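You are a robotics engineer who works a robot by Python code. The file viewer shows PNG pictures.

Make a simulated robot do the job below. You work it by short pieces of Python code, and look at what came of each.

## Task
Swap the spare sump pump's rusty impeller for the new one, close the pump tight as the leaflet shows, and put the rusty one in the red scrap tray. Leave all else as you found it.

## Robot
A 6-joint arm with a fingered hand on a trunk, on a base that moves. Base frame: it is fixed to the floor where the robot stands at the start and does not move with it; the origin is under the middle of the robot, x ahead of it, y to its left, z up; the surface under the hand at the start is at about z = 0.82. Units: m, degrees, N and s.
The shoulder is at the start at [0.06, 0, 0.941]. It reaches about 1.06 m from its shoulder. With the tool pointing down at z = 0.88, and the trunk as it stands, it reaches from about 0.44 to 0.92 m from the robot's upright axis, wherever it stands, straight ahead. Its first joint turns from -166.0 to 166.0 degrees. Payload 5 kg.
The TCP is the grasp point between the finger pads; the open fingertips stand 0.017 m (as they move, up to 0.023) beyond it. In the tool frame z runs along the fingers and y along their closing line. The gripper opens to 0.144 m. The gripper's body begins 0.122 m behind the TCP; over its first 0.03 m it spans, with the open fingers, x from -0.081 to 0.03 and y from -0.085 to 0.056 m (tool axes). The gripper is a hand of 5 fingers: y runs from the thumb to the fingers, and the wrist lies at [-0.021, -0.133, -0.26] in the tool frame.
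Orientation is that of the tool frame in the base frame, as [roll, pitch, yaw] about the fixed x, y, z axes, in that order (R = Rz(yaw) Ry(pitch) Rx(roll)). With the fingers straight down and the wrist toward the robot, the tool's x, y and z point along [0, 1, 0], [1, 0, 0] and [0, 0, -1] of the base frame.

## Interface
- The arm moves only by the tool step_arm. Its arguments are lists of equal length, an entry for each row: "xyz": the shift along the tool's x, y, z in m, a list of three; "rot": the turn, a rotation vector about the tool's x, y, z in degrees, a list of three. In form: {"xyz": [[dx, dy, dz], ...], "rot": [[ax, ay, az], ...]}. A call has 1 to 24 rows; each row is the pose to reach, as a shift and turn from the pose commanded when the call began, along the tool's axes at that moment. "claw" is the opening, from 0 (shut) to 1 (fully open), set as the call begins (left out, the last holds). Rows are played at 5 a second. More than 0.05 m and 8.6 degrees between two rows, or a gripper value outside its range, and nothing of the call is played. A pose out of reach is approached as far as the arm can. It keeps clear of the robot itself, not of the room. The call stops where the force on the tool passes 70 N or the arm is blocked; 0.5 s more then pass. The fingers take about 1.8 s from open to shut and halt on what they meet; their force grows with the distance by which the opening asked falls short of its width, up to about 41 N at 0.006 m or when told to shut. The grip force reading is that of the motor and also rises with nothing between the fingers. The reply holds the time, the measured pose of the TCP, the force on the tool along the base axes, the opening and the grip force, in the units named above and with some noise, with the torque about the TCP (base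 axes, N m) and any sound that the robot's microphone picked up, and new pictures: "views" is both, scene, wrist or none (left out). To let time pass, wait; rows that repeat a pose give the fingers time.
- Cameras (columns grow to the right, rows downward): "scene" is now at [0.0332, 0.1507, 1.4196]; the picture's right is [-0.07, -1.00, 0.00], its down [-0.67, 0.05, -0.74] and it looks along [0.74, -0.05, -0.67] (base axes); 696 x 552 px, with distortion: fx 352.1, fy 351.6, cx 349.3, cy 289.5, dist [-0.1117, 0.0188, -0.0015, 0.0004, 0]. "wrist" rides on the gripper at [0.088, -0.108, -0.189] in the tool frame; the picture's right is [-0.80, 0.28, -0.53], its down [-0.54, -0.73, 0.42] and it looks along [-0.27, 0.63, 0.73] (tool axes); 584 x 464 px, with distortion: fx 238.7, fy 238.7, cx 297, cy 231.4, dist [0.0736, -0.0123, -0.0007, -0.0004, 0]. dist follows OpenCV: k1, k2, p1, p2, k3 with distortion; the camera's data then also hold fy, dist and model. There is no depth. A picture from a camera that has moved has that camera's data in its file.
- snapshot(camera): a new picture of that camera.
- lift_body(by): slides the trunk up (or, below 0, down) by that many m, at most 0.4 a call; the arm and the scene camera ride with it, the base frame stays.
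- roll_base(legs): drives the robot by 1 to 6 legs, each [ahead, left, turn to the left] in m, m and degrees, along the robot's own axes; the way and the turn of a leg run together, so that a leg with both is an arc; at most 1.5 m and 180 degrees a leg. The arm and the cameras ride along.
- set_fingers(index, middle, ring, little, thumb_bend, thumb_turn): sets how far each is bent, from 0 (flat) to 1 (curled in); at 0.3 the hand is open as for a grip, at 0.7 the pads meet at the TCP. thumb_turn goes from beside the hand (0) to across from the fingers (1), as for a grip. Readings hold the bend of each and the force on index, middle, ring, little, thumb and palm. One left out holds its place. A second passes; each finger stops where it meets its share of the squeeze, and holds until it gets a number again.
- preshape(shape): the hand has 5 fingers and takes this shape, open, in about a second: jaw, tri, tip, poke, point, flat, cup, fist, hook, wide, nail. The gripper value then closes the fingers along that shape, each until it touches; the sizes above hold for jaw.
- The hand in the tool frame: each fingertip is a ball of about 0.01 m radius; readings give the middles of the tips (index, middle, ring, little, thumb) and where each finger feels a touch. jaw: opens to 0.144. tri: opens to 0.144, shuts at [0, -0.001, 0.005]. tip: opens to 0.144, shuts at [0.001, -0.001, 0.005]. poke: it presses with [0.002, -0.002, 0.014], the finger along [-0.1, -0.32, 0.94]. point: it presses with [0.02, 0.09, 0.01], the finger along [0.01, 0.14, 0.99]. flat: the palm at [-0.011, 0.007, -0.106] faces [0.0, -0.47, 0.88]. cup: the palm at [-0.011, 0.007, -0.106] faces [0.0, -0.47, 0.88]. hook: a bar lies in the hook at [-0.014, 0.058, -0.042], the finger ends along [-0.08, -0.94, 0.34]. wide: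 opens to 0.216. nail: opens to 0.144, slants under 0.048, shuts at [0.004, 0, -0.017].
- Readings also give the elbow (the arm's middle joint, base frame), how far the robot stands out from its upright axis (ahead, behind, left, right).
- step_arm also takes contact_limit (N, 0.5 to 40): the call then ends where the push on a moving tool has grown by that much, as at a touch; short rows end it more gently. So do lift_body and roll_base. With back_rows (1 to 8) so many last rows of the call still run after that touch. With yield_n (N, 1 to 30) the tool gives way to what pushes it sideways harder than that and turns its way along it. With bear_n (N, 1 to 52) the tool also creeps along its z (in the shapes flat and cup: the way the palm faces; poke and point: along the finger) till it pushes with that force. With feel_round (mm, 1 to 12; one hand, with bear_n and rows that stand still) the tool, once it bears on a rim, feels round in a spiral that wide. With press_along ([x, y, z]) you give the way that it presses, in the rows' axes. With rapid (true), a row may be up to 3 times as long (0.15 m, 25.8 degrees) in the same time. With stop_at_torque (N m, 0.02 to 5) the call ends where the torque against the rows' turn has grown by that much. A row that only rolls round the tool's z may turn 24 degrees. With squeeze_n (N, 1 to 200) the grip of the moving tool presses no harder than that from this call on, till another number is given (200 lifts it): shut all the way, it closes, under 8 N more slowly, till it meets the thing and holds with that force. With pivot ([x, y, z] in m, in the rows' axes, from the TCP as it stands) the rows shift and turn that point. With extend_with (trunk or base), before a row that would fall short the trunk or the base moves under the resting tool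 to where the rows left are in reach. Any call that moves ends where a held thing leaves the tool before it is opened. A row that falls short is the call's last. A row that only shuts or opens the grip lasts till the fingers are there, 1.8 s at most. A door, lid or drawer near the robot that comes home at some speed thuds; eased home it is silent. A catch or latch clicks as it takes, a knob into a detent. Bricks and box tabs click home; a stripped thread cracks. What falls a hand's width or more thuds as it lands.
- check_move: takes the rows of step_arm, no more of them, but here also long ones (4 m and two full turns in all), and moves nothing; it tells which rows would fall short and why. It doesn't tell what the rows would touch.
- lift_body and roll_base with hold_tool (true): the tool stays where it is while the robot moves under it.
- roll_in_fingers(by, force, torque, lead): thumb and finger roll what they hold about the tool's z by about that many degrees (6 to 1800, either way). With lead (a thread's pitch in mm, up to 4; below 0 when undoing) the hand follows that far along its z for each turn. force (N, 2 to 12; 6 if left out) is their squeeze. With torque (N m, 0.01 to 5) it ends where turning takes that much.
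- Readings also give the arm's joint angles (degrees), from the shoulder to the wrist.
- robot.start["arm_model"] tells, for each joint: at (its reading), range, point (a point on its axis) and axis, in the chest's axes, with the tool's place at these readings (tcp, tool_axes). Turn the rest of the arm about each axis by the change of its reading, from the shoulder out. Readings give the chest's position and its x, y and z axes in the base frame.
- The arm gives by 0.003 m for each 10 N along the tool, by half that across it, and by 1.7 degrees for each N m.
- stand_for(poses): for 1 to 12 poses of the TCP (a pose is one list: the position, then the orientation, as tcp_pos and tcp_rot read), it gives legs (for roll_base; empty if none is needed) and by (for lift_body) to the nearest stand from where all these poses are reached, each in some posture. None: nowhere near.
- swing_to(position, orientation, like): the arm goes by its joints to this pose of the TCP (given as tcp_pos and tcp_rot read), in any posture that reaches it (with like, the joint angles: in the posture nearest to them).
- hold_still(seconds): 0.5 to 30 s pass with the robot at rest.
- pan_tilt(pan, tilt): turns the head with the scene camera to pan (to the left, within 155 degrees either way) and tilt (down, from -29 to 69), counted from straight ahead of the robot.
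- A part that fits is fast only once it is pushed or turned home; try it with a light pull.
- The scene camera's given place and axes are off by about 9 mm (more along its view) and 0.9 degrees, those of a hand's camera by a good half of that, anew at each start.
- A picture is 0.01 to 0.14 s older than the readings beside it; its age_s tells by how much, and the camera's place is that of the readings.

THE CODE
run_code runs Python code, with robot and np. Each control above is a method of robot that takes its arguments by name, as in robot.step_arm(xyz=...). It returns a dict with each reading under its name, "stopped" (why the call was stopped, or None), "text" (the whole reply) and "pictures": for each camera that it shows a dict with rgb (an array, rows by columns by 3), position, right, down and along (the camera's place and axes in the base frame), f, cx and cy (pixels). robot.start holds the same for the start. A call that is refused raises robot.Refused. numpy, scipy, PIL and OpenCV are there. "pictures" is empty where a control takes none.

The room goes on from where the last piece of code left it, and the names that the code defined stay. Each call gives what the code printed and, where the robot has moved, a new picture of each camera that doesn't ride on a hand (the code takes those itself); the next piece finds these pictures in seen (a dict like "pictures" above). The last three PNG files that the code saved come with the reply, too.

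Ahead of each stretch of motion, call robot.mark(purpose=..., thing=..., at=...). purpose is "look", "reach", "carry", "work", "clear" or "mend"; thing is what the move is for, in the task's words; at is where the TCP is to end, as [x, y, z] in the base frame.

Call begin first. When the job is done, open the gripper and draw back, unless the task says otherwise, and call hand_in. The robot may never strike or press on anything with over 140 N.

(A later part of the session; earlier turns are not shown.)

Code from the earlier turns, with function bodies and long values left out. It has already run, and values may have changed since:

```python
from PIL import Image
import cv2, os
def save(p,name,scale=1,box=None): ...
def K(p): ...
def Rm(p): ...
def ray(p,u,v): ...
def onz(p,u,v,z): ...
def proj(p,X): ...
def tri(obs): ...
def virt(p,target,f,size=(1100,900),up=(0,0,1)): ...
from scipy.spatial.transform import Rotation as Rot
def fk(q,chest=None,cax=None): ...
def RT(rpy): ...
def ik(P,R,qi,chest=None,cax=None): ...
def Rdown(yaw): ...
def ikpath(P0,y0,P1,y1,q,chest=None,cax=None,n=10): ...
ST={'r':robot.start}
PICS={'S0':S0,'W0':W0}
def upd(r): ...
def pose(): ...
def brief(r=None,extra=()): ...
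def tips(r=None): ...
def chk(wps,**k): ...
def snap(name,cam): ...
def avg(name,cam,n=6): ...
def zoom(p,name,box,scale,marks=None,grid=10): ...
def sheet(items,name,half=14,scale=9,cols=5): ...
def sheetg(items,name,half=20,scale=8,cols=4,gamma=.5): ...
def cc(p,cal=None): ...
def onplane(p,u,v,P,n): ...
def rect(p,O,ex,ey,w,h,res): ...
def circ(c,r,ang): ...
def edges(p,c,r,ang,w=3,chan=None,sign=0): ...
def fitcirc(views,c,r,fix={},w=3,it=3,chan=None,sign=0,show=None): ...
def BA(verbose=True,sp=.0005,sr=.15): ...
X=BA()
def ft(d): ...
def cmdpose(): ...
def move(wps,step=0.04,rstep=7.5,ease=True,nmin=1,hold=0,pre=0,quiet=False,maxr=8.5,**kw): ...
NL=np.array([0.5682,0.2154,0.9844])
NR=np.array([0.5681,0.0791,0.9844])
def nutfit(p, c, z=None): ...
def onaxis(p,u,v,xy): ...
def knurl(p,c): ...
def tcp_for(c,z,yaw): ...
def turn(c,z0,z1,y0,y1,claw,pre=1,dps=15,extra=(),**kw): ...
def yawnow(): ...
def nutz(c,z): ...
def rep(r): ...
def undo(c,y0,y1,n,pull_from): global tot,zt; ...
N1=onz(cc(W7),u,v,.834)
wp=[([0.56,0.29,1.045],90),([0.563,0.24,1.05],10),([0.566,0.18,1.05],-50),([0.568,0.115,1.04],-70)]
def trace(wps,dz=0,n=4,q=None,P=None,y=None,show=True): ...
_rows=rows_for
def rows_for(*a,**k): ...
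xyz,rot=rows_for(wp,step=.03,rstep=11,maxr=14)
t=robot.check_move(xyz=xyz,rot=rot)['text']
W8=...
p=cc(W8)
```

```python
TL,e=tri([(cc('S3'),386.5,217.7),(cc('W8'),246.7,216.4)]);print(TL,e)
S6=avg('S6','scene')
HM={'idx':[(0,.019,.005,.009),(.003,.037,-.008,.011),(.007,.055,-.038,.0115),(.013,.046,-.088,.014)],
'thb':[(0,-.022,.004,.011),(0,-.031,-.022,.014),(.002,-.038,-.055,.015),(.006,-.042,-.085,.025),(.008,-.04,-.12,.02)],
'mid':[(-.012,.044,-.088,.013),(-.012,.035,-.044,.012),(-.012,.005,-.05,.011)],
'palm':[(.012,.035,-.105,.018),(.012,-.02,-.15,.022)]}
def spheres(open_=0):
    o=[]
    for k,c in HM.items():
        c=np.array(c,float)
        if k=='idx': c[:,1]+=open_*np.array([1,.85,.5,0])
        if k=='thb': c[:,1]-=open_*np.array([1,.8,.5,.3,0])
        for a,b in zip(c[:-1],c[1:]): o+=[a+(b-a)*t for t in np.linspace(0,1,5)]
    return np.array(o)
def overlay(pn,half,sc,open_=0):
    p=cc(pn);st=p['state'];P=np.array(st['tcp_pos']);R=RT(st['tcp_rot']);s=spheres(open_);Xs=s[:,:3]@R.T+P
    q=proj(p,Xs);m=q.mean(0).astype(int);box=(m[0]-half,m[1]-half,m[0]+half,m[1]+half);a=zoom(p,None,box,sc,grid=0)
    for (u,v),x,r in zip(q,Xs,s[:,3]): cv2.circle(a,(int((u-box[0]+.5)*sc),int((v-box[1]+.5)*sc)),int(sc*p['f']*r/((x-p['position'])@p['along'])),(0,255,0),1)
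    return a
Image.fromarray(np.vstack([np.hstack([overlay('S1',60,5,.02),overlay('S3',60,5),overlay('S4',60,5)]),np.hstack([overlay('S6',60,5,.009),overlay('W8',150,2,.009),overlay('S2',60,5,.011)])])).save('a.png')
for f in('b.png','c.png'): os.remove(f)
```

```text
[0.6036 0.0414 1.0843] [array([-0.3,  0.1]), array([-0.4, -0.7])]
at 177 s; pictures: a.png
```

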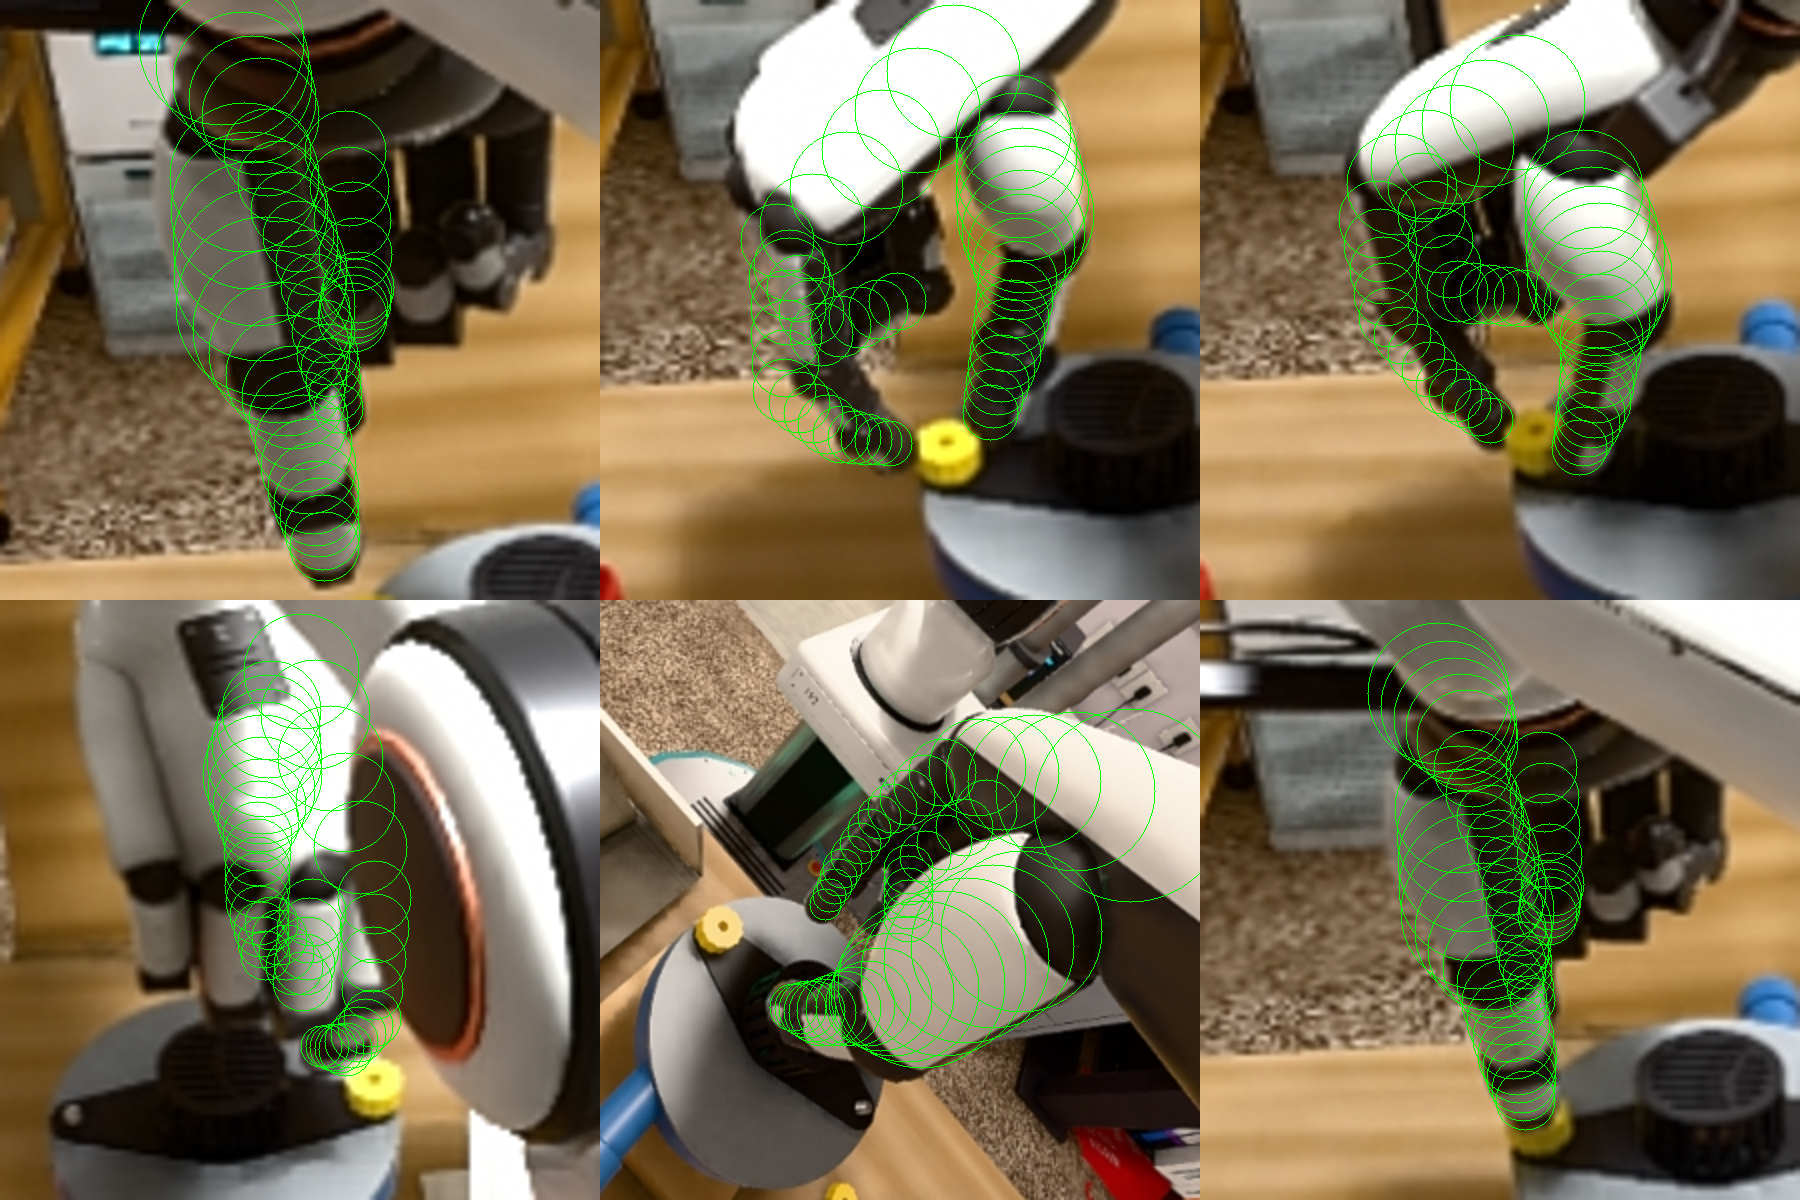

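```python
HM['thb']=[(0,-.022,.004,.011),(0,-.033,-.020,.014),(.002,-.040,-.055,.016),(.007,-.043,-.085,.026),(.009,-.04,-.12,.022)]
HM['idx']=[(0,.019,.005,.009),(.003,.036,-.010,.011),(.007,.052,-.038,.012),(.013,.046,-.088,.015)]
HM['ring']=[(-.036,.044,-.088,.013),(-.036,.033,-.048,.012),(-.036,.0,-.058,.011)]
HM['little']=[(-.068,.035,-.1,.014),(-.06,.025,-.055,.012),(-.055,-.005,-.07,.011)]
HM['palm2']=[(-.065,.03,-.115,.018),(-.06,-.02,-.16,.022)]
BL=np.array([.4537,.0385,.8232]);eU=(TL-BL)/np.linalg.norm(TL-BL);LH=np.linalg.norm(TL-BL);eN=np.array([.866,0,-.5])
def dleaf(Xs):
    d=Xs-BL;a=np.clip(d@eU,0,LH);b=np.clip(d@eN,0,.006);yy=np.clip(Xs[:,1],-.375,.0414)
    Q=BL+np.outer(a,eU)+np.outer(b,eN);Q[:,1]=yy;return np.linalg.norm(Xs-Q,axis=1)
def dcyl(Xs,c,r,z): return np.hypot(np.clip(np.linalg.norm(Xs[:,:2]-c,axis=1)-r,0,None),np.clip(Xs[:,2]-z,0,None))
PC=np.array([.5682,.1472])
for y in range(-150,-10,10):
    s=spheres(.009);Xs=s[:,:3]@Rdown(y).T+tcp_for(NR,.988,y)
    print(y,round((dleaf(Xs)-s[:,3]).min(),4),round((dcyl(Xs,PC,.029,.999)-s[:,3]).min(),4))
ch=np.array(ST['r']['chest position'])
_=trace([([.568,.079,.988],-70),([.568,.079,.988],-125),([.568,.079,.988],-30)],n=3)
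```

```text
-150 -0.0193 -0.0005
-140 -0.0232 0.0071
-130 -0.0221 0.0148
-120 -0.0164 0.0209
-110 -0.0096 0.025
-100 -0.0019 0.0261
-90 0.0056 0.029
-80 0.0133 0.029
-70 0.0176 0.023
-60 0.0114 0.0166
-50 0.0051 0.0102
-40 -0.0015 0.004
-30 -0.0079 -0.0016
-20 -0.0105 -0.0061
[0.568 0.103 1.023] -70 [-15.  36.   0.  69. -61. 146. 117.] 0.0
[0.568 0.091 1.005] -70 [-14.  36.   0.  71. -58. 141. 120.] 0.0
[0.568 0.079 0.988] -70 [-13.  36.   0.  74. -55. 136. 122.] 0.0
[0.568 0.079 0.988] -88 [ -9.  38.   0.  72. -47. 137. 136.] 0.0
[0.568 0.079 0.988] -107 [ -5.  37.   0.  73. -35. 132. 153.] 0.0
[0.568 0.079 0.988] -125 [ -2.  34.   0.  77. -21. 123. 172.] 0.0
[0.568 0.079 0.988] -93 [ -8.  38.   0.  72. -44. 136. 140.] 0.0
[0.568 0.079 0.988] -62 [-15.  35.   0.  75. -58. 133. 118.] 0.0
[0.568 0.079 0.988] -30 [-20.  28.   0.  86. -62. 117. 105.] 0.0
at 177 s; pictures: none, as the robot has not moved
```

```python
def Rl(yaw,lean=0): return Rdown(yaw)@Rot.from_euler('y',lean,degrees=True).as_matrix()   # lean<0: body goes to tool +x
PIN=np.array([0.0005,-0.0013,0.0045])   # middle between the two tip balls, tool frame
def pinch_pose(c,zb,yaw,lean): R=Rl(yaw,lean);return np.array([c[0],c[1],zb])-R@PIN,R
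ch=np.array(ST['r']['chest position']);qc=np.array(ST['r']['joint angles'])
for lean in (10,15,20,25):
    print('lean',lean);q=qc
    for y in [-70,-60,-50,-40,-30,-70,-90,-100,-110,-120,-130,-140]:
        P,R=pinch_pose(NR,.983,y,lean);s=spheres(.009);Xs=s[:,:3]@R.T+P;q,e=ik(P,R,q,ch)
        print(y,round((dleaf(Xs)-s[:,3]).min(),4),round((dcyl(Xs,PC,.029,.999)-s[:,3]).min(),4),q.round(0),round(e,4))
for lean in (-30,-40):
    print('lean',lean);q=np.array([-15,0,0,120,-30,30,30.])
    for y in [90,70,50,40,30,90,110,130,140,150]:
        P,R=pinch_pose(NR,.983,y,lean);s=spheres(.009);Xs=s[:,:3]@R.T+P;q,e=ik(P,R,q,ch-[0,0,.15])
        print(y,round((dleaf(Xs)-s[:,3]).min(),4),round((dcyl(Xs,PC,.029,.999)-s[:,3]).min(),4),q.round(0),round(e,4))
```

```text
lean 10
-70 0.0187 0.0192 [-17.  36.   0.  76. -59. 133. 132.] 0.0
-60 0.0127 0.0126 [-19.  34.   0.  79. -61. 128. 128.] 0.0
-50 0.0065 0.0063 [-21.  31.   0.  84. -62. 122. 125.] 0.0
-40 0.0003 0.0006 [-23.  28.   0.  89. -62. 116. 122.] 0.0
-30 -0.0062 -0.0043 [-24.  24.   0.  94. -63. 109. 120.] 0.0
-70 0.0187 0.0192 [-17.  36.   0.  76. -59. 133. 132.] 0.0
-90 0.0215 0.0199 [-13.  39.   0.  70. -54. 140. 143.] 0.0
-100 0.0139 0.0175 [-11.  40.   0.  69. -49. 140. 150.] 0.0
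-110 0.0061 0.0174 [ -8.  40.   0.  68. -43. 139. 159.] 0.0
-120 -0.0017 0.0174 [ -6.  40.   0.  69. -36. 135. 169.] 0.0
-130 -0.0094 0.0122 [ -4.  39.   0.  71. -28. 130. 179.] 0.0
-140 -0.0164 0.0044 [ -2.  37.   0.  73. -20. 124. 190.] 0.0
lean 15
-70 0.0189 0.0171 [-19.  36.   0.  76. -62. 133. 136.] 0.0
-60 0.0133 0.0105 [-21.  33.   0.  81. -63. 127. 133.] 0.0
-50 0.007 0.0042 [-23.  30.   0.  86. -63. 120. 131.] 0.0
-40 0.0011 -0.0013 [-24.  27.   0.  91. -64. 113. 129.] 0.0
-30 -0.0054 -0.0056 [-26.  23.   0.  97. -64. 106. 126.] 0.0
-70 0.0189 0.0171 [-19.  36.   0.  76. -62. 133. 136.] 0.0
-90 0.0292 0.0138 [-15.  41.   0.  69. -58. 142. 144.] 0.0
-100 0.0217 0.0133 [-12.  42.   0.  66. -55. 144. 151.] 0.0
-110 0.0139 0.0133 [-10.  43.   0.  65. -49. 144. 159.] 0.0
-120 0.0059 0.0133 [ -8.  43.   0.  65. -42. 141. 168.] 0.0
-130 -0.0023 0.0107 [ -5.  42.   0.  66. -34. 137. 179.] 0.0
-140 -0.0104 0.0028 [ -3.  41.   0.  69. -26. 131. 190.] 0.0
lean 20
-70 0.0192 0.0151 [-21.  37.   0.  77. -65. 133. 140.] 0.0
-60 0.0135 0.0084 [-23.  33.   0.  82. -65. 126. 138.] 0.0
-50 0.0076 0.0021 [-25.  30.   0.  88. -65. 118. 137.] 0.0
-40 0.0016 -0.0032 [-26.  26.   0.  94. -65. 111. 135.] 0.0
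-30 -0.0046 -0.0069 [-28.  22.   0. 100. -66. 103. 133.] 0.0
-70 0.0192 0.0151 [-21.  37.   0.  77. -65. 133. 140.] 0.0
-90 0.0294 0.0072 [-17.  42.   0.  68. -63. 145. 146.] 0.0
-100 0.0295 0.0072 [-14.  44.   0.  64. -61. 149. 150.] 0.0
-110 0.0217 0.0072 [-12.  45.   0.  62. -57. 150. 157.] 0.0
-120 0.0135 0.0072 [ -9.  46.   0.  61. -50. 148. 166.] 0.0
-130 0.0052 0.0073 [ -7.  46.   0.  62. -42. 144. 177.] 0.0
-140 -0.0033 0.001 [ -4.  45.   0.  64. -33. 138. 188.] 0.0
lean 25
-70 0.0192 0.0109 [-23.  37.   0.  77. -68. 133. 144.] 0.0
-60 0.0138 0.0063 [-25.  34.   0.  83. -67. 125. 143.] 0.0
-50 0.0081 -0.0001 [-27.  30.   0.  90. -67. 117. 142.] 0.0
-40 0.0021 -0.0052 [-28.  25.   0.  96. -68. 109. 141.] 0.0
-30 -0.0038 -0.0081 [-30.  21.   0. 103. -68. 101. 140.] 0.0
-70 0.0192 0.0109 [-23.  37.   0.  77. -68. 133. 144.] 0.0
-90 0.0293 0.0004 [-18.  44.   0.  66. -69. 148. 146.] 0.0
-100 0.0343 0.0004 [-16.  46.   0.  62. -68. 154. 149.] 0.0
-110 0.0294 0.0004 [-13.  48.   0.  59. -66. 158. 153.] 0.0
-120 0.0212 0.0004 [-10.  49.   0.  57. -60. 158. 161.] 0.0
-130 0.0127 0.0009 [ -8.  49.   0.  57. -51. 154. 172.] 0.0
-140 0.0041 -0.0008 [ -5.  48.   0.  58. -41. 148. 185.] 0.0
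lean -30
90 0.0031 0.0238 [-27.  -4.   0. 110. -67.  68.  19.] 0.0
70 -0.0022 0.0103 [-29.   6.   0.  99. -74.  89.  26.] 0.0
50 -0.0003 -0.0011 [-28.  15.   0.  87. -80. 109.  28.] 0.0
40 -0.004 -0.0061 [-27.  20.   0.  81. -84. 119.  27.] 0.0
30 -0.0072 -0.0085 [-25.  25.   0.  74. -88. 131.  25.] 0.0
90 0.0031 0.0238 [-27.  -4.   0. 110. -67.  68.  19.] 0.0
110 0.0134 0.014 [-22. -12.   0. 117. -52.  48.   2.] 0.0
130 0.0075 -0.0029 [-14. -17.   0. 122. -20.  34. -38.] 0.0
140 0.0035 -0.0098 [ -9. -17.   0. 122.   2.  35. -68.] 0.0
150 -0.0005 -0.011 [ -4. -17.   0. 122.  19.  40. -95.] 0.0
lean -40
90 0.0176 0.018 [-32.   0.   0. 109. -78.  77.  19.] 0.0
70 0.0094 0.0047 [-32.  11.   0.  96. -83.  98.  20.] 0.0
50 0.0054 -0.0053 [-29.  22.   0.  81. -89. 120.  17.] 0.0
40 0.0039 -0.0101 [-27.  27.   0.  74. -95. 132.  14.] 0.0
30 -0.001 -0.0109 [ -25.   32.    0.   66. -102.  146.    7.] 0.0
90 0.0176 0.018 [-32.   0.   0. 109. -78.  77.  19.] 0.0
110 0.0169 0.0091 [-28. -11.   0. 119. -70.  54.  11.] 0.0
130 0.0076 -0.0078 [-20. -19.   0. 127. -46.  31. -15.] 0.0
140 0.0039 -0.0112 [-14. -21.   0. 128. -17.  24. -48.] 0.0
150 0.0001 -0.0112 [ -8. -22.   0. 129.  18.  27. -91.] 0.0
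at 177 s; pictures: none, as the robot has not moved
```

```python
def turn(c,z0,z1,y0,y1,claw,lean=0,pre=1,dps=17,extra=(),**kw):
    P0,R0=cmdpose();n=max(2,int(np.ceil(abs(y1-y0)/dps))+1);w=np.ones(n);w[0]=w[-1]=.5;t=np.cumsum(w)/w.sum()
    L=[pinch_pose(c,z0+(z1-z0)*a,y0+(y1-y0)*a,lean) for a in t]+[pinch_pose(c,z,y1,lean) for z in extra]
    xyz=[[0,0,0]]*pre+[((P-P0)@R0).tolist() for P,R in L]
    rot=[[0,0,0]]*pre+[np.degrees(Rot.from_matrix(R0.T@R).as_rotvec()).tolist() for P,R in L]
    kw.setdefault('views','none')
    if dps>8: kw['rapid']=True
    return upd(robot.step_arm(xyz=xyz,rot=rot,claw=claw,**kw))
def cyaw(R=None):
    R=cmdpose()[1] if R is None else R;return np.degrees(np.arctan2(R[1,1],R[0,1]))+90
def cz(): P,R=cmdpose();return (P+R@PIN)[2]
u,v=nutfit(cc(W8),NR);print(onz(cc(W8),u,v,.9844))
NR=np.array([.5682,.0795,.9844])
wp=[pinch_pose(NR+[0,.008,0],1.022,-95,9),pinch_pose(NR,0.996,-112,12)]
chk(wp+[pinch_pose(NR,0.982,-114,12)],step=.02)
robot.mark(purpose='reach',thing='right thumb nut of the pump',at=pinch_pose(NR,0.982,-114,12)[0].tolist())
r=move(wp,step=.02)
r=move([pinch_pose(NR,0.9825,-114,12)],step=.005,contact_limit=3);print(r['joint angles'],r.get('touch'))
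W9=avg('W9','wrist',3);save(W9,'a.png',2)
zoom(W9,'b.png',(250,230,350,340),8,proj(cc(W9),np.vstack([NR,tips()[[0,4]]])))
```

```text
[0.5673 0.0802 0.9844]
8 every row is in reach
fingertips at the last pose, as now bent (base frame): [[0.541, 0.092, 0.981], [0.582, 0.103, 1.049], [0.597, 0.123, 1.055], [0.606, 0.14, 1.062], [0.594, 0.069, 0.982]]
{'t': 179.0, 'stopped': None, 'tcp_pos': [0.5687, 0.0802, 1.0012], 'tcp_rot': [-180.0, -12.2, -112.2], 'force': [0.1, 0.4, 0.2], 'torque': [0.01, -0.03, -0.03], 'grip_width': 0.0361, 'finger_force': 0.0, 'finger forces': [0.1, 0.0, 0.0, 0.0, 0.0, 0.0]}
{'t': 180.1, 'stopped': None, 'tcp_pos': [0.5681, 0.0814, 0.9892], 'tcp_rot': [179.8, -12.0, -113.8], 'force': [0.0, -0.1, 0.9], 'torque': [-0.04, 0.04, -0.02], 'grip_width': 0.0361, 'finger_force': 0.0, 'finger forces': [0.1, 0.1, 0.0, 0.1, 0.0, 0.0]}
[-8.2, 41.6, 0.0, 66.6, -43.2, 140.4, 161.9] None
at 180 s; pictures: scene, a.png, b.png
```

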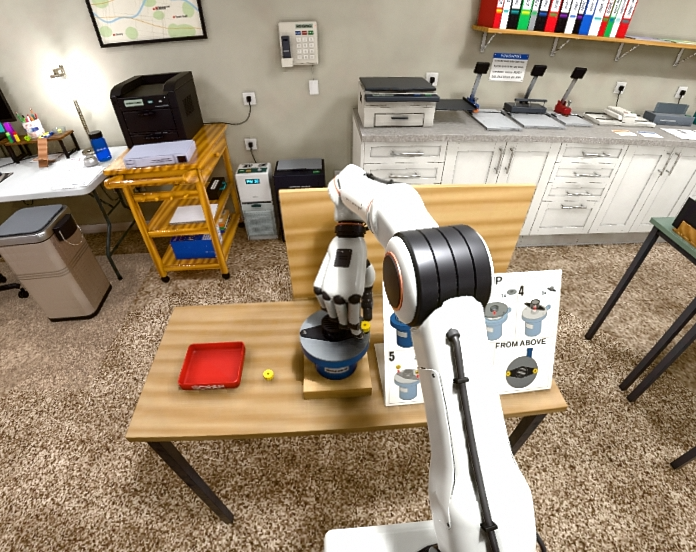

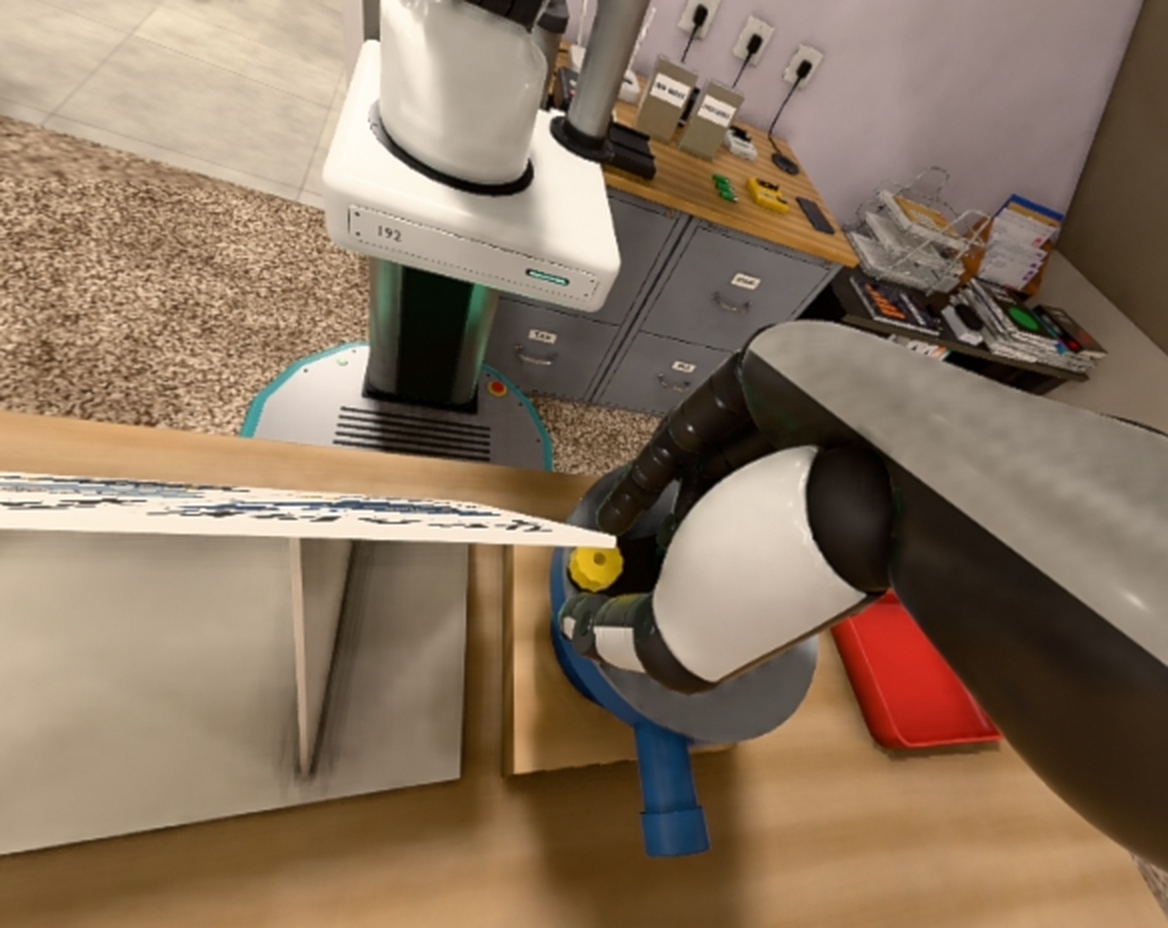

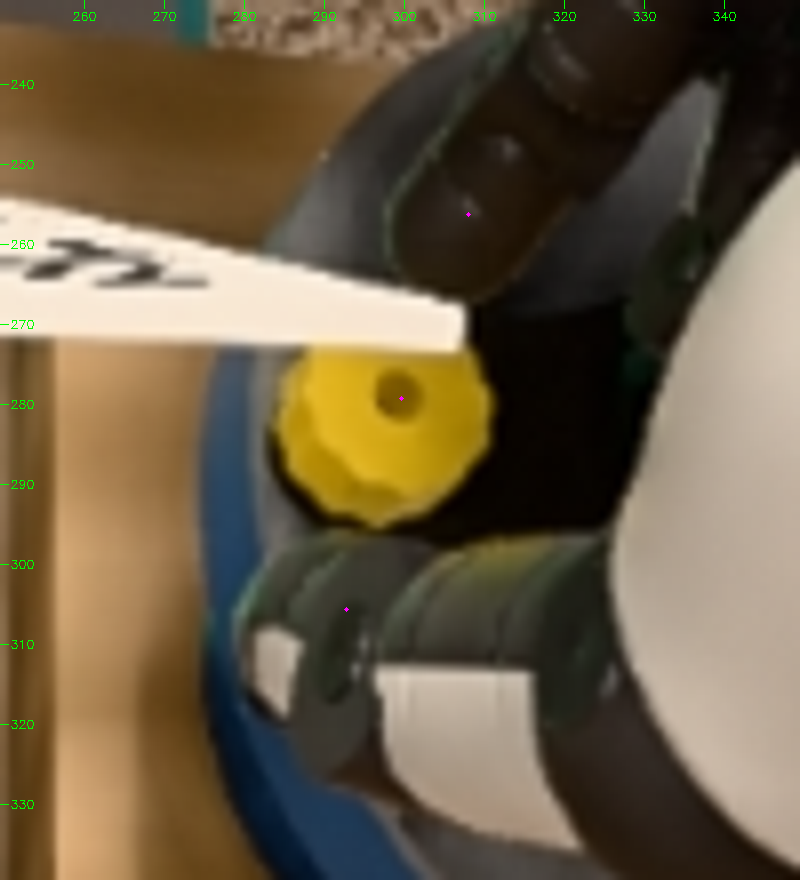

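```python
robot.mark(purpose='work',thing='right thumb nut: unscrew',at=[0.568,0.080,0.99])
zb=0.9818;tot=0
r=turn(NR,zb,zb,-114,-48,0.0,lean=12,squeeze_n=20,dps=14);rep(r);tot+=66;print(r.get('touch'),r['finger forces'])
print(nutz(NR,.985));W10=PICS['W10']=PICS['tmp'];save(W10,'a.png',2)
r=turn(NR,zb,zb,-48,-117,0.24,lean=12);rep(r);print(r['joint angles'],r['finger forces'])
r=turn(NR,zb,zb,-117,-48,0.0,lean=12,squeeze_n=14);rep(r);tot+=69;print(r.get('touch'),r['finger forces'])
print(nutz(NR,.985))
zoom(PICS['tmp'],'b.png',(250,230,350,340),8,proj(cc('tmp'),np.vstack([NR,tips()[[0,4]]])))
```

```text
182.6 None [0.5669, 0.0804, 0.9878] -47.9 F [-2.1, 2.8, 0.8] Tz -0.19 w 0.0198 18.2 19.5 
[[0.0007, 0.0122, 0.0063], None, None, None, [-0.0009, -0.0166, 0.0098]] [18.2, 0.0, 0.0, 0.0, 19.5, 0.0]
(np.float64(0.9854), np.float64(0.7), np.float64(22.5))
186.7 None [0.5698, 0.081, 0.9867] -117.0 F [-0.8, -0.2, -0.7] Tz -0.01 w 0.0344 0.1 0.0 
[-7.6, 41.7, 0.0, 66.6, -41.1, 139.1, 165.3] [0.1, 0.0, 0.1, 0.0, 0.0, 0.1]
189.3 None [0.5683, 0.081, 0.9874] -48.2 F [0.6, 0.3, 0.3] Tz -0.14 w 0.019 12.9 14.8 
[[0.001, 0.0119, 0.0055], None, None, None, [-0.0001, -0.0163, 0.0076]] [12.9, 0.0, 0.0, 0.0, 14.8, 0.1]
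(np.float64(0.9836), np.float64(0.1), np.float64(25.2))
at 189 s; pictures: scene, a.png, b.png
```

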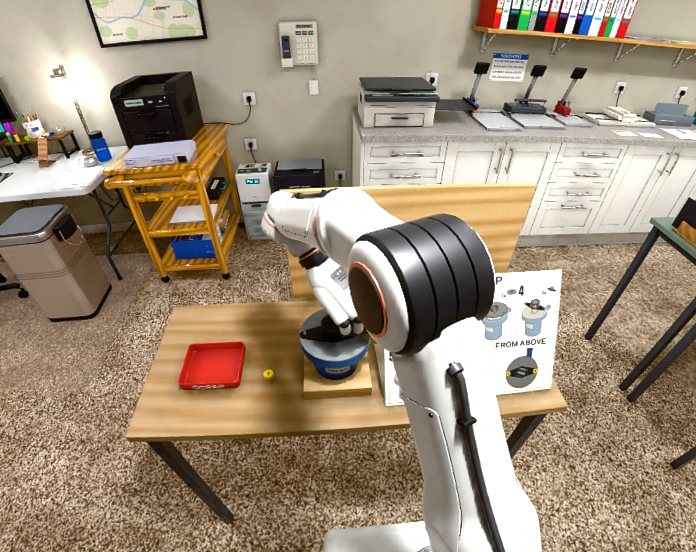

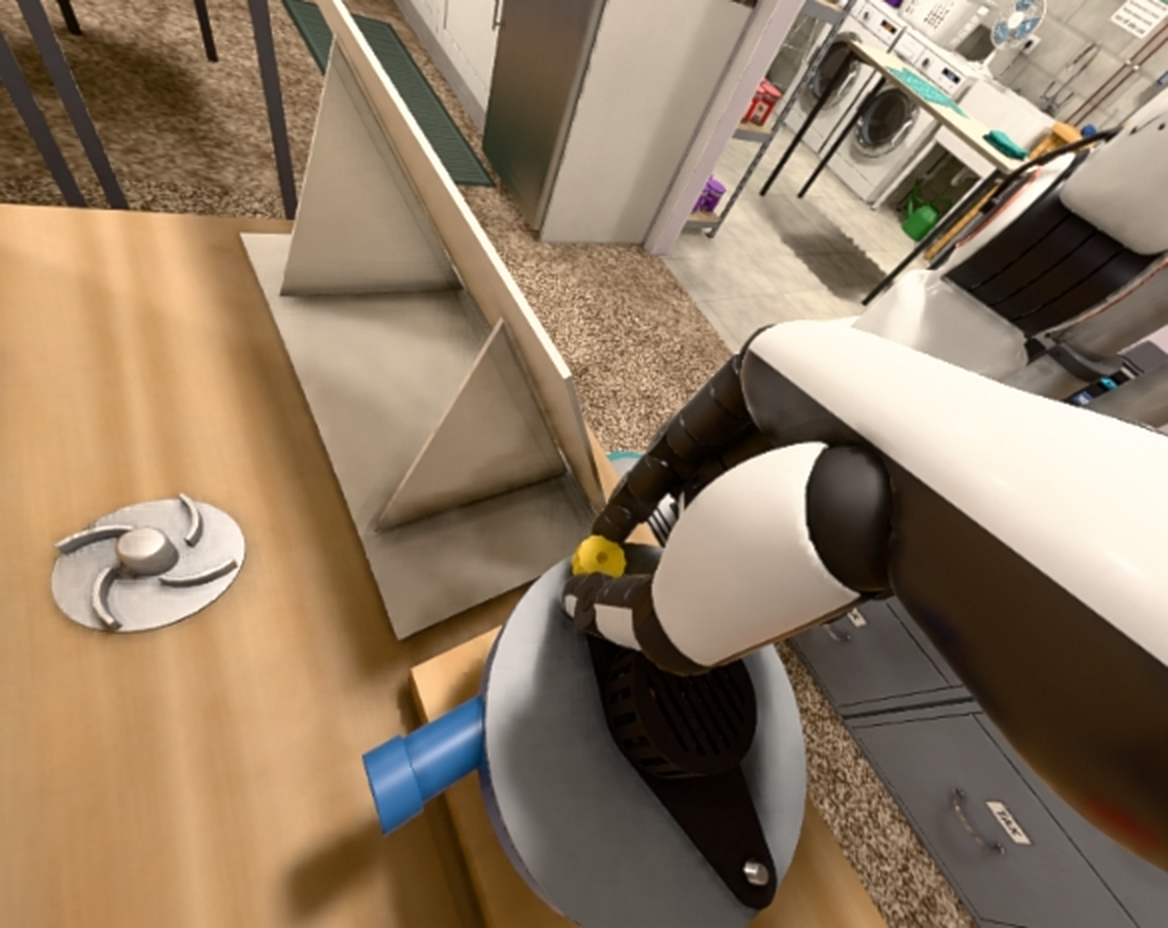

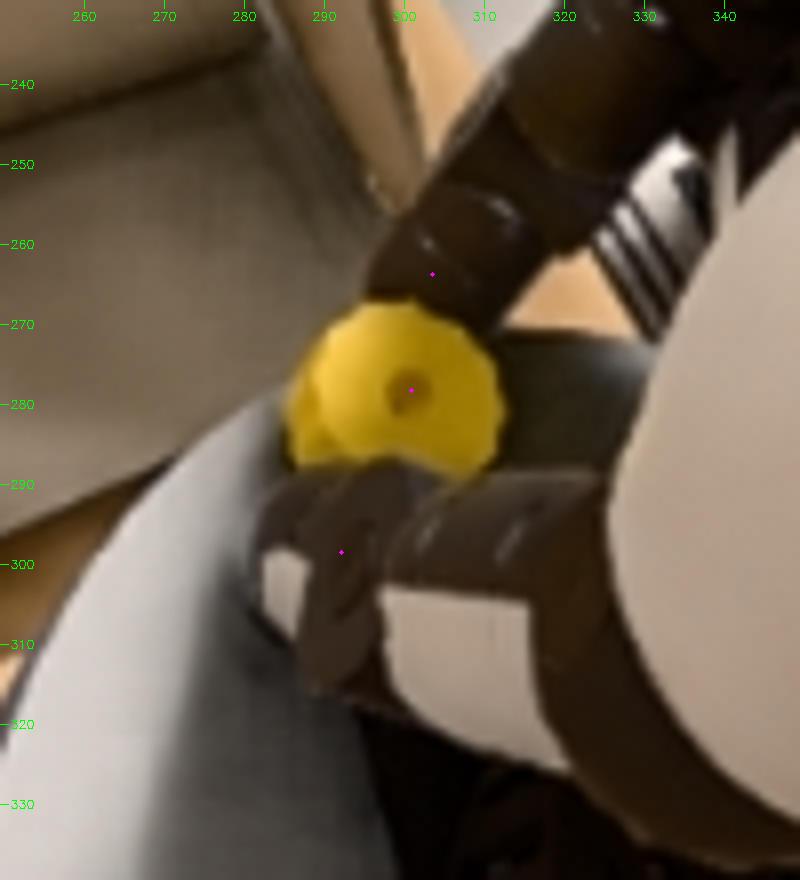

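```python
PICS['W11']=PICS['tmp']
t=[]
for n in ('W4','W8','W9','W10','W11'):
    p=cc(n);u,v=(166.8,431.3) if n=='W4' else nutfit(p,NR);c=onz(p,u,v,.9844);print(n,c,knurl(p,c)[12])
    a=rect(p,c+[.018,.018,0],np.array([0,-1,0]),np.array([-1,0,0]),.036,.036,.0001)
    for k in range(0,360,30): cv2.circle(a,(int(180-150*np.sin(np.radians(k))),int(180-150*np.cos(np.radians(k)))),2,(255,0,255),-1)
    t.append(a)
Image.fromarray(np.hstack(t)).save('a.png')
zoom(W10,'b.png',(15,235,135,330),9)
```

```text
W4 [0.5685 0.0792 0.9844] (np.float64(5.0), np.float64(29.7))
W8 [0.5673 0.0802 0.9844] (np.float64(0.2), np.float64(21.8))
W9 [0.5677 0.0794 0.9844] (np.float64(1.8), np.float64(29.4))
W10 [0.5674 0.0799 0.9844] (np.float64(1.2), np.float64(22.7))
W11 [0.5687 0.0797 0.9844] (np.float64(2.1), np.float64(25.2))
at 189 s; pictures: a.png, b.png
```

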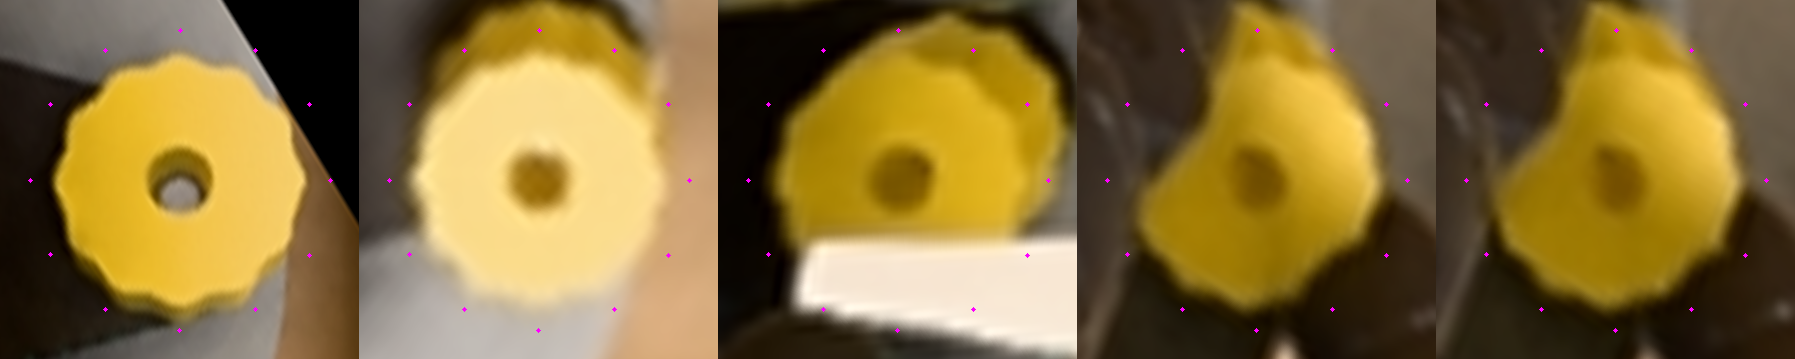

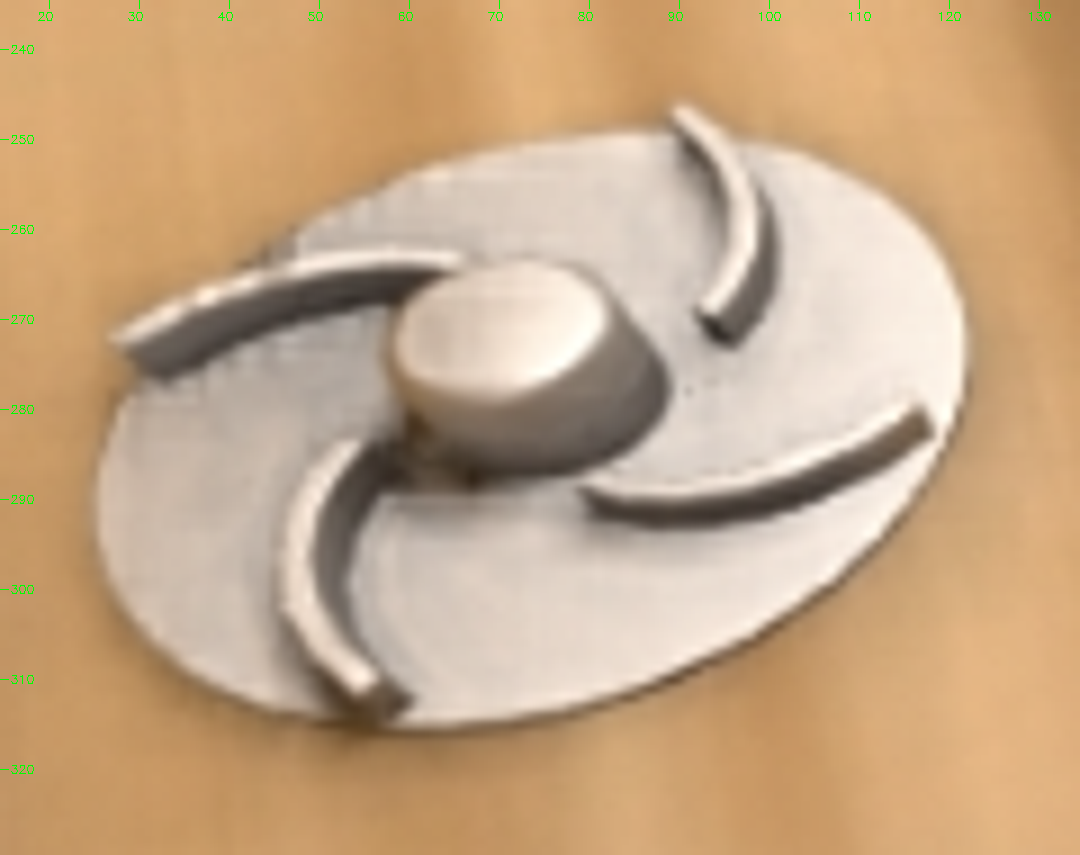

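```python
tot=115
def undoR(n,pull_from,sq=16):
    global zb,tot
    for i in range(n):
        r=turn(NR,cz(),zb,cyaw(),-117,0.24,lean=12)
        if r['stopped'] or max(r['finger forces'])>1 or np.abs(r['force']).max()>2.5: rep(r)
        tot+=66;pull=tot>=pull_from
        r=turn(NR,zb,zb+.0002,-117,-48,0.0,lean=12,squeeze_n=sq,extra=[zb+.003]*2 if pull else ());rep(r);zb+=.00017
        nz=nutz(NR,.9844+tot/360*.001+(.0013 if pull else 0));print('   total',tot,'nut',*nz,'expected',round(.9844+tot/360*.001,4))
        if r['stopped']: return False
        if pull and r['force'][2]>-1.5: return True
    return False
undoR(6,9999)
zoom(PICS['tmp'],'a.png',(250,230,350,340),8,proj(cc('tmp'),np.vstack([NR,tips()[[0,4]]])));os.remove('b.png')
```

```text
194.6 None [0.5666, 0.0795, 0.9859] -48.0 F [0.1, -0.4, -0.3] Tz -0.08 w 0.0191 14.1 14.5 
   total 181 nut 0.9832 0.1 26.7 expected 0.9849
200.0 None [0.5671, 0.0785, 0.9872] -47.8 F [-1.1, 0.1, 0.4] Tz -0.06 w 0.0178 15.1 15.0 
   total 247 nut 0.9839 0.2 27.1 expected 0.9851
205.3 None [0.5673, 0.0797, 0.9879] -47.7 F [2.4, 1.2, -0.3] Tz -0.04 w 0.0184 13.2 15.9 
   total 313 nut 0.9825 1.1 26.3 expected 0.9853
210.7 None [0.5664, 0.0798, 0.9876] -48.0 F [0.6, -0.5, 0.1] Tz -0.1 w 0.0178 15.5 16.1 
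   total 379 nut 0.9837 0.8 27.2 expected 0.9855
216.1 None [0.5677, 0.0798, 0.9868] -48.1 F [0.8, -0.3, -0.5] Tz -0.03 w 0.0179 15.5 17.1 
   total 445 nut 0.9843 0.6 27.5 expected 0.9856
221.5 None [0.5664, 0.0805, 0.9868] -48.0 F [-1.2, -1.7, 0.7] Tz -0.13 w 0.018 16.7 16.0 
   total 511 nut 0.9835 1.1 27.0 expected 0.9858
at 221 s; pictures: scene, a.png
```

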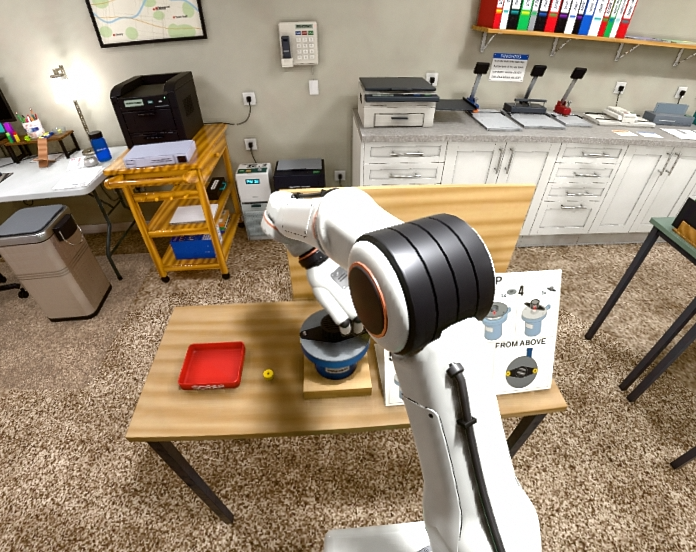

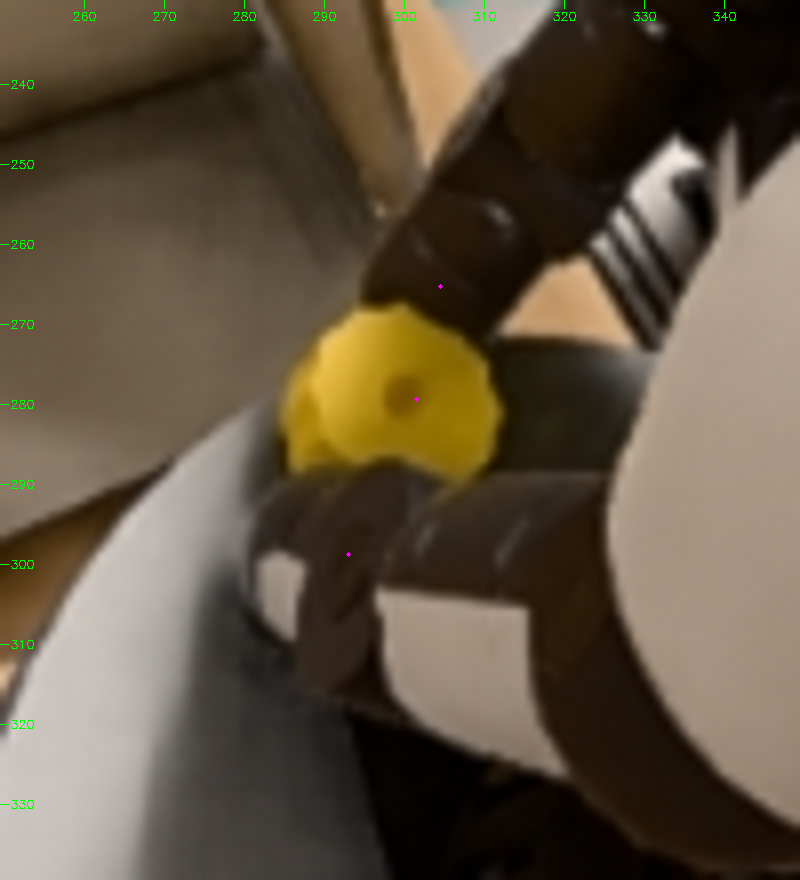

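```python
robot.mark(purpose='mend',thing='right thumb nut: break it loose with a hard grip',at=[0.568,0.080,0.986])
zb=0.9805
r=turn(NR,cz(),zb+.001,cyaw(),-117,0.24,lean=12);rep(r)
print(nutz(NR,.9844))
r=turn(NR,zb,zb,-117,-95,0.0,lean=12,squeeze_n=200,dps=7.5,pre=2,extra=[zb]*2);rep(r);print(r['torque'],r.get('mean force'),r.get('touch'),r['fingertips'][0],r['fingertips'][4])
print(nutz(NR,.9844));a=zoom(PICS['tmp'],None,(260,240,340,330),7)
r=turn(NR,zb,zb,-95,-50,0.0,lean=12,dps=7.5,pre=0,extra=[zb]*2);rep(r);print(r['torque'],r.get('mean force'),r.get('touch'),r['fingertips'][0],r['fingertips'][4])
print(nutz(NR,.9844));b=zoom(PICS['tmp'],None,(260,240,340,330),7)
Image.fromarray(np.hstack([a,b])).save('a.png')
```

```text
224.3 None [0.5681, 0.0817, 0.9857] -117.4 F [-0.4, -0.8, -0.7] Tz 0.01 w 0.0335 0.1 0.1 
(np.float64(0.986), np.float64(2.0), np.float64(28.0))
226.8 None [0.568, 0.0814, 0.9854] -95.2 F [-0.2, -0.6, -0.1] Tz -0.02 w 0.0153 38.1 37.5 
[0.02, 0.02, -0.02] [-0.44, -0.05, 0.15] [[-0.0003, 0.0112, 0.0053], None, None, None, [0.0021, -0.0142, 0.004]] [0.0016, 0.0168, 0.0061] [0.0008, -0.0213, 0.004]
(np.float64(0.9827), np.float64(2.0), np.float64(1.3))
228.7 None [0.567, 0.0789, 0.9849] -50.2 F [1.5, -1.6, 1.0] Tz -0.02 w 0.0153 37.7 38.6 
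[-0.01, 0.0, -0.02] [1.88, -1.4, 0.6] [[0.0015, 0.0103, 0.0051], None, None, None, [0.0021, -0.0133, 0.0053]] [0.0016, 0.0168, 0.0061] [0.0018, -0.0214, 0.0038]
(np.float64(0.9845), np.float64(0.4), np.float64(25.4))
at 229 s; pictures: scene, a.png
```

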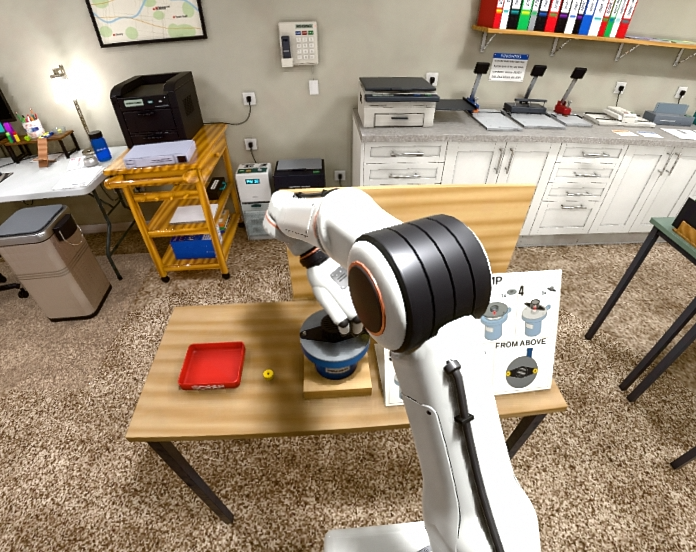

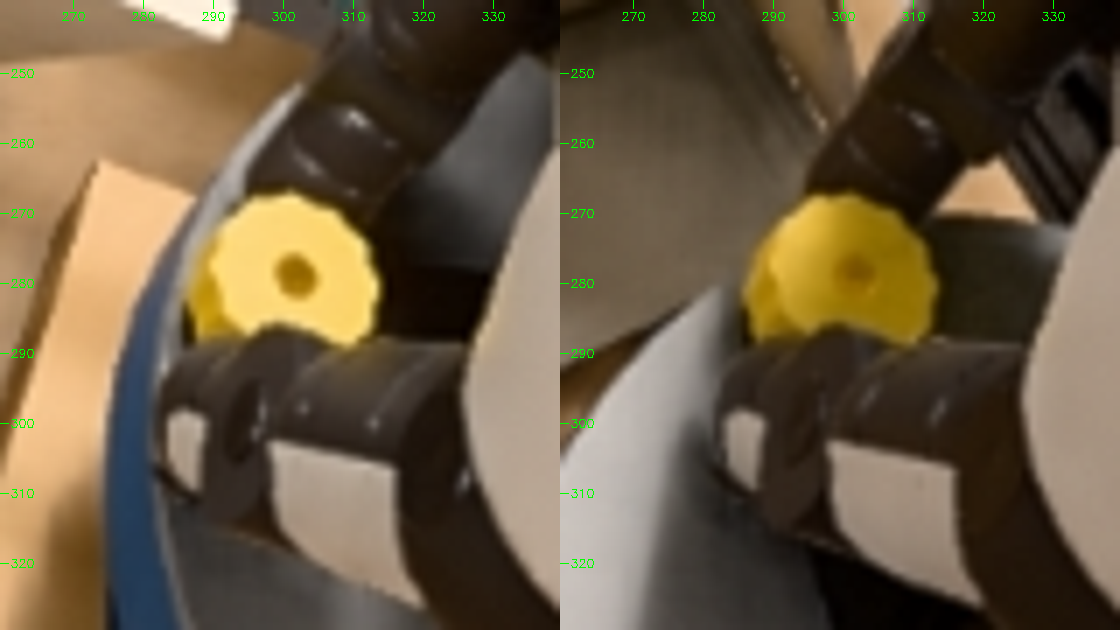

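```python
def top(pn,c0,half=.018):
    p=cc(pn);u,v=nutfit(p,c0);c=onz(p,u,v,c0[2])
    a=rect(p,c+[half,half,0],np.array([0,-1,0]),np.array([-1,0,0]),2*half,2*half,2*half/360)[:360,:360].copy()
    for k in range(0,360,30): cv2.circle(a,(int(180-150*np.sin(np.radians(k))),int(180-150*np.cos(np.radians(k)))),2,(255,0,255),-1)
    cv2.putText(a,pn+' %.0f'%p['state']['tcp_rot'][2],(5,20),0,.6,(0,255,0),1);return a
avg('K0','wrist',4);t=[top('K0',NR)]
r=turn(NR,cz(),zb+.001,cyaw(),-112,0.24,lean=12);rep(r)
avg('K1','wrist',4);t.append(top('K1',NR))
r=turn(NR,zb,zb,-112,-97,0.0,lean=12,dps=4,pre=2,stop_at_torque=0.12);rep(r);print(r['torque'],r['fingertips'][0],r['fingertips'][4])
avg('K2','wrist',4);t.append(top('K2',NR))
Image.fromarray(np.hstack(t)).save('a.png')
```

```text
231.2 None [0.5683, 0.0813, 0.9868] -112.2 F [0.4, 0.4, -0.3] Tz 0.01 w 0.0372 0.0 0.0 
233.8 None [0.5676, 0.0807, 0.9874] -97.3 F [4.0, -0.2, 1.1] Tz -0.02 w 0.0157 37.0 41.3 
[0.07, 0.02, -0.02] [0.0015, 0.0173, 0.0049] [0.0015, -0.0211, 0.0044]
at 234 s; pictures: scene, a.png
```

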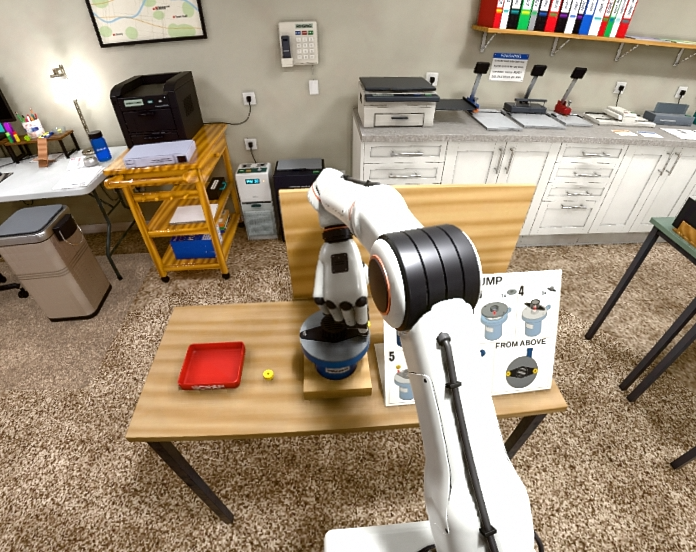

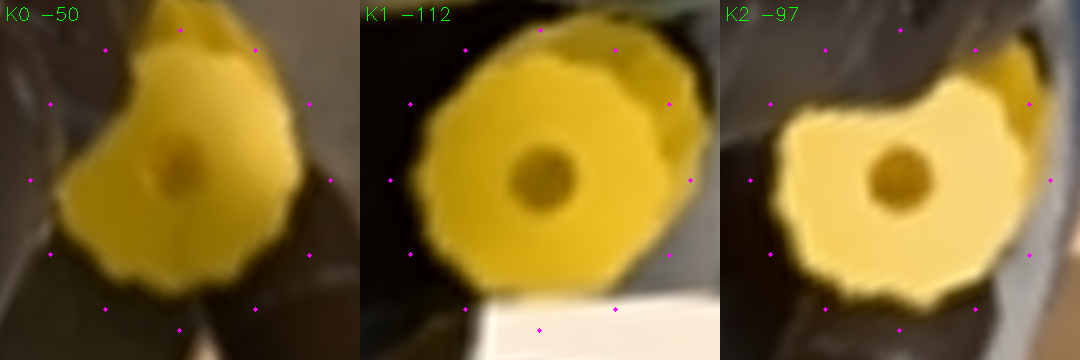

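```python
def relz(pn,arcs):
    p=cc(pn);x,e=fitcirc([(p,arcs)],[PC[0],PC[1],.9665],.0802,fix={'z':.9665,'r':.0802},w=3)
    u,v=nutfit(p,NR+[0,0,.001]);xy=NR[:2]+x[:2]-PC
    return x[:2],round(e,2),onaxis(p,u,v,xy)
for pn in ('W9','K1'): print(pn,relz(pn,np.r_[-60:50:2,-160:-120:2]))
for pn in ('W10','W11','K0'): print(pn,relz(pn,np.r_[-60:-30:2,-5:60:2,110:170:2]))
Image.fromarray(np.hstack([zoom(PICS[n],None,(278,260,322,304),14) for n in ('W9','K1')])).save('a.png')
```

```text
W9 (array([0.5685, 0.1456]), 0.4, (np.float64(0.9869999999999959), np.float64(0.48080249600558955)))
K1 (array([0.5681, 0.1464]), 0.29, (np.float64(0.9851999999999961), np.float64(2.274493635350025)))
W10 (array([0.5668, 0.1476]), 0.28, (np.float64(0.9835999999999963), np.float64(0.22727150729881831)))
W11 (array([0.5673, 0.148 ]), 0.36, (np.float64(0.9825999999999964), np.float64(1.0529884908378997)))
K0 (array([0.5681, 0.1479]), 0.33, (np.float64(0.9844999999999962), np.float64(1.180258172427509)))
at 234 s; pictures: a.png
```

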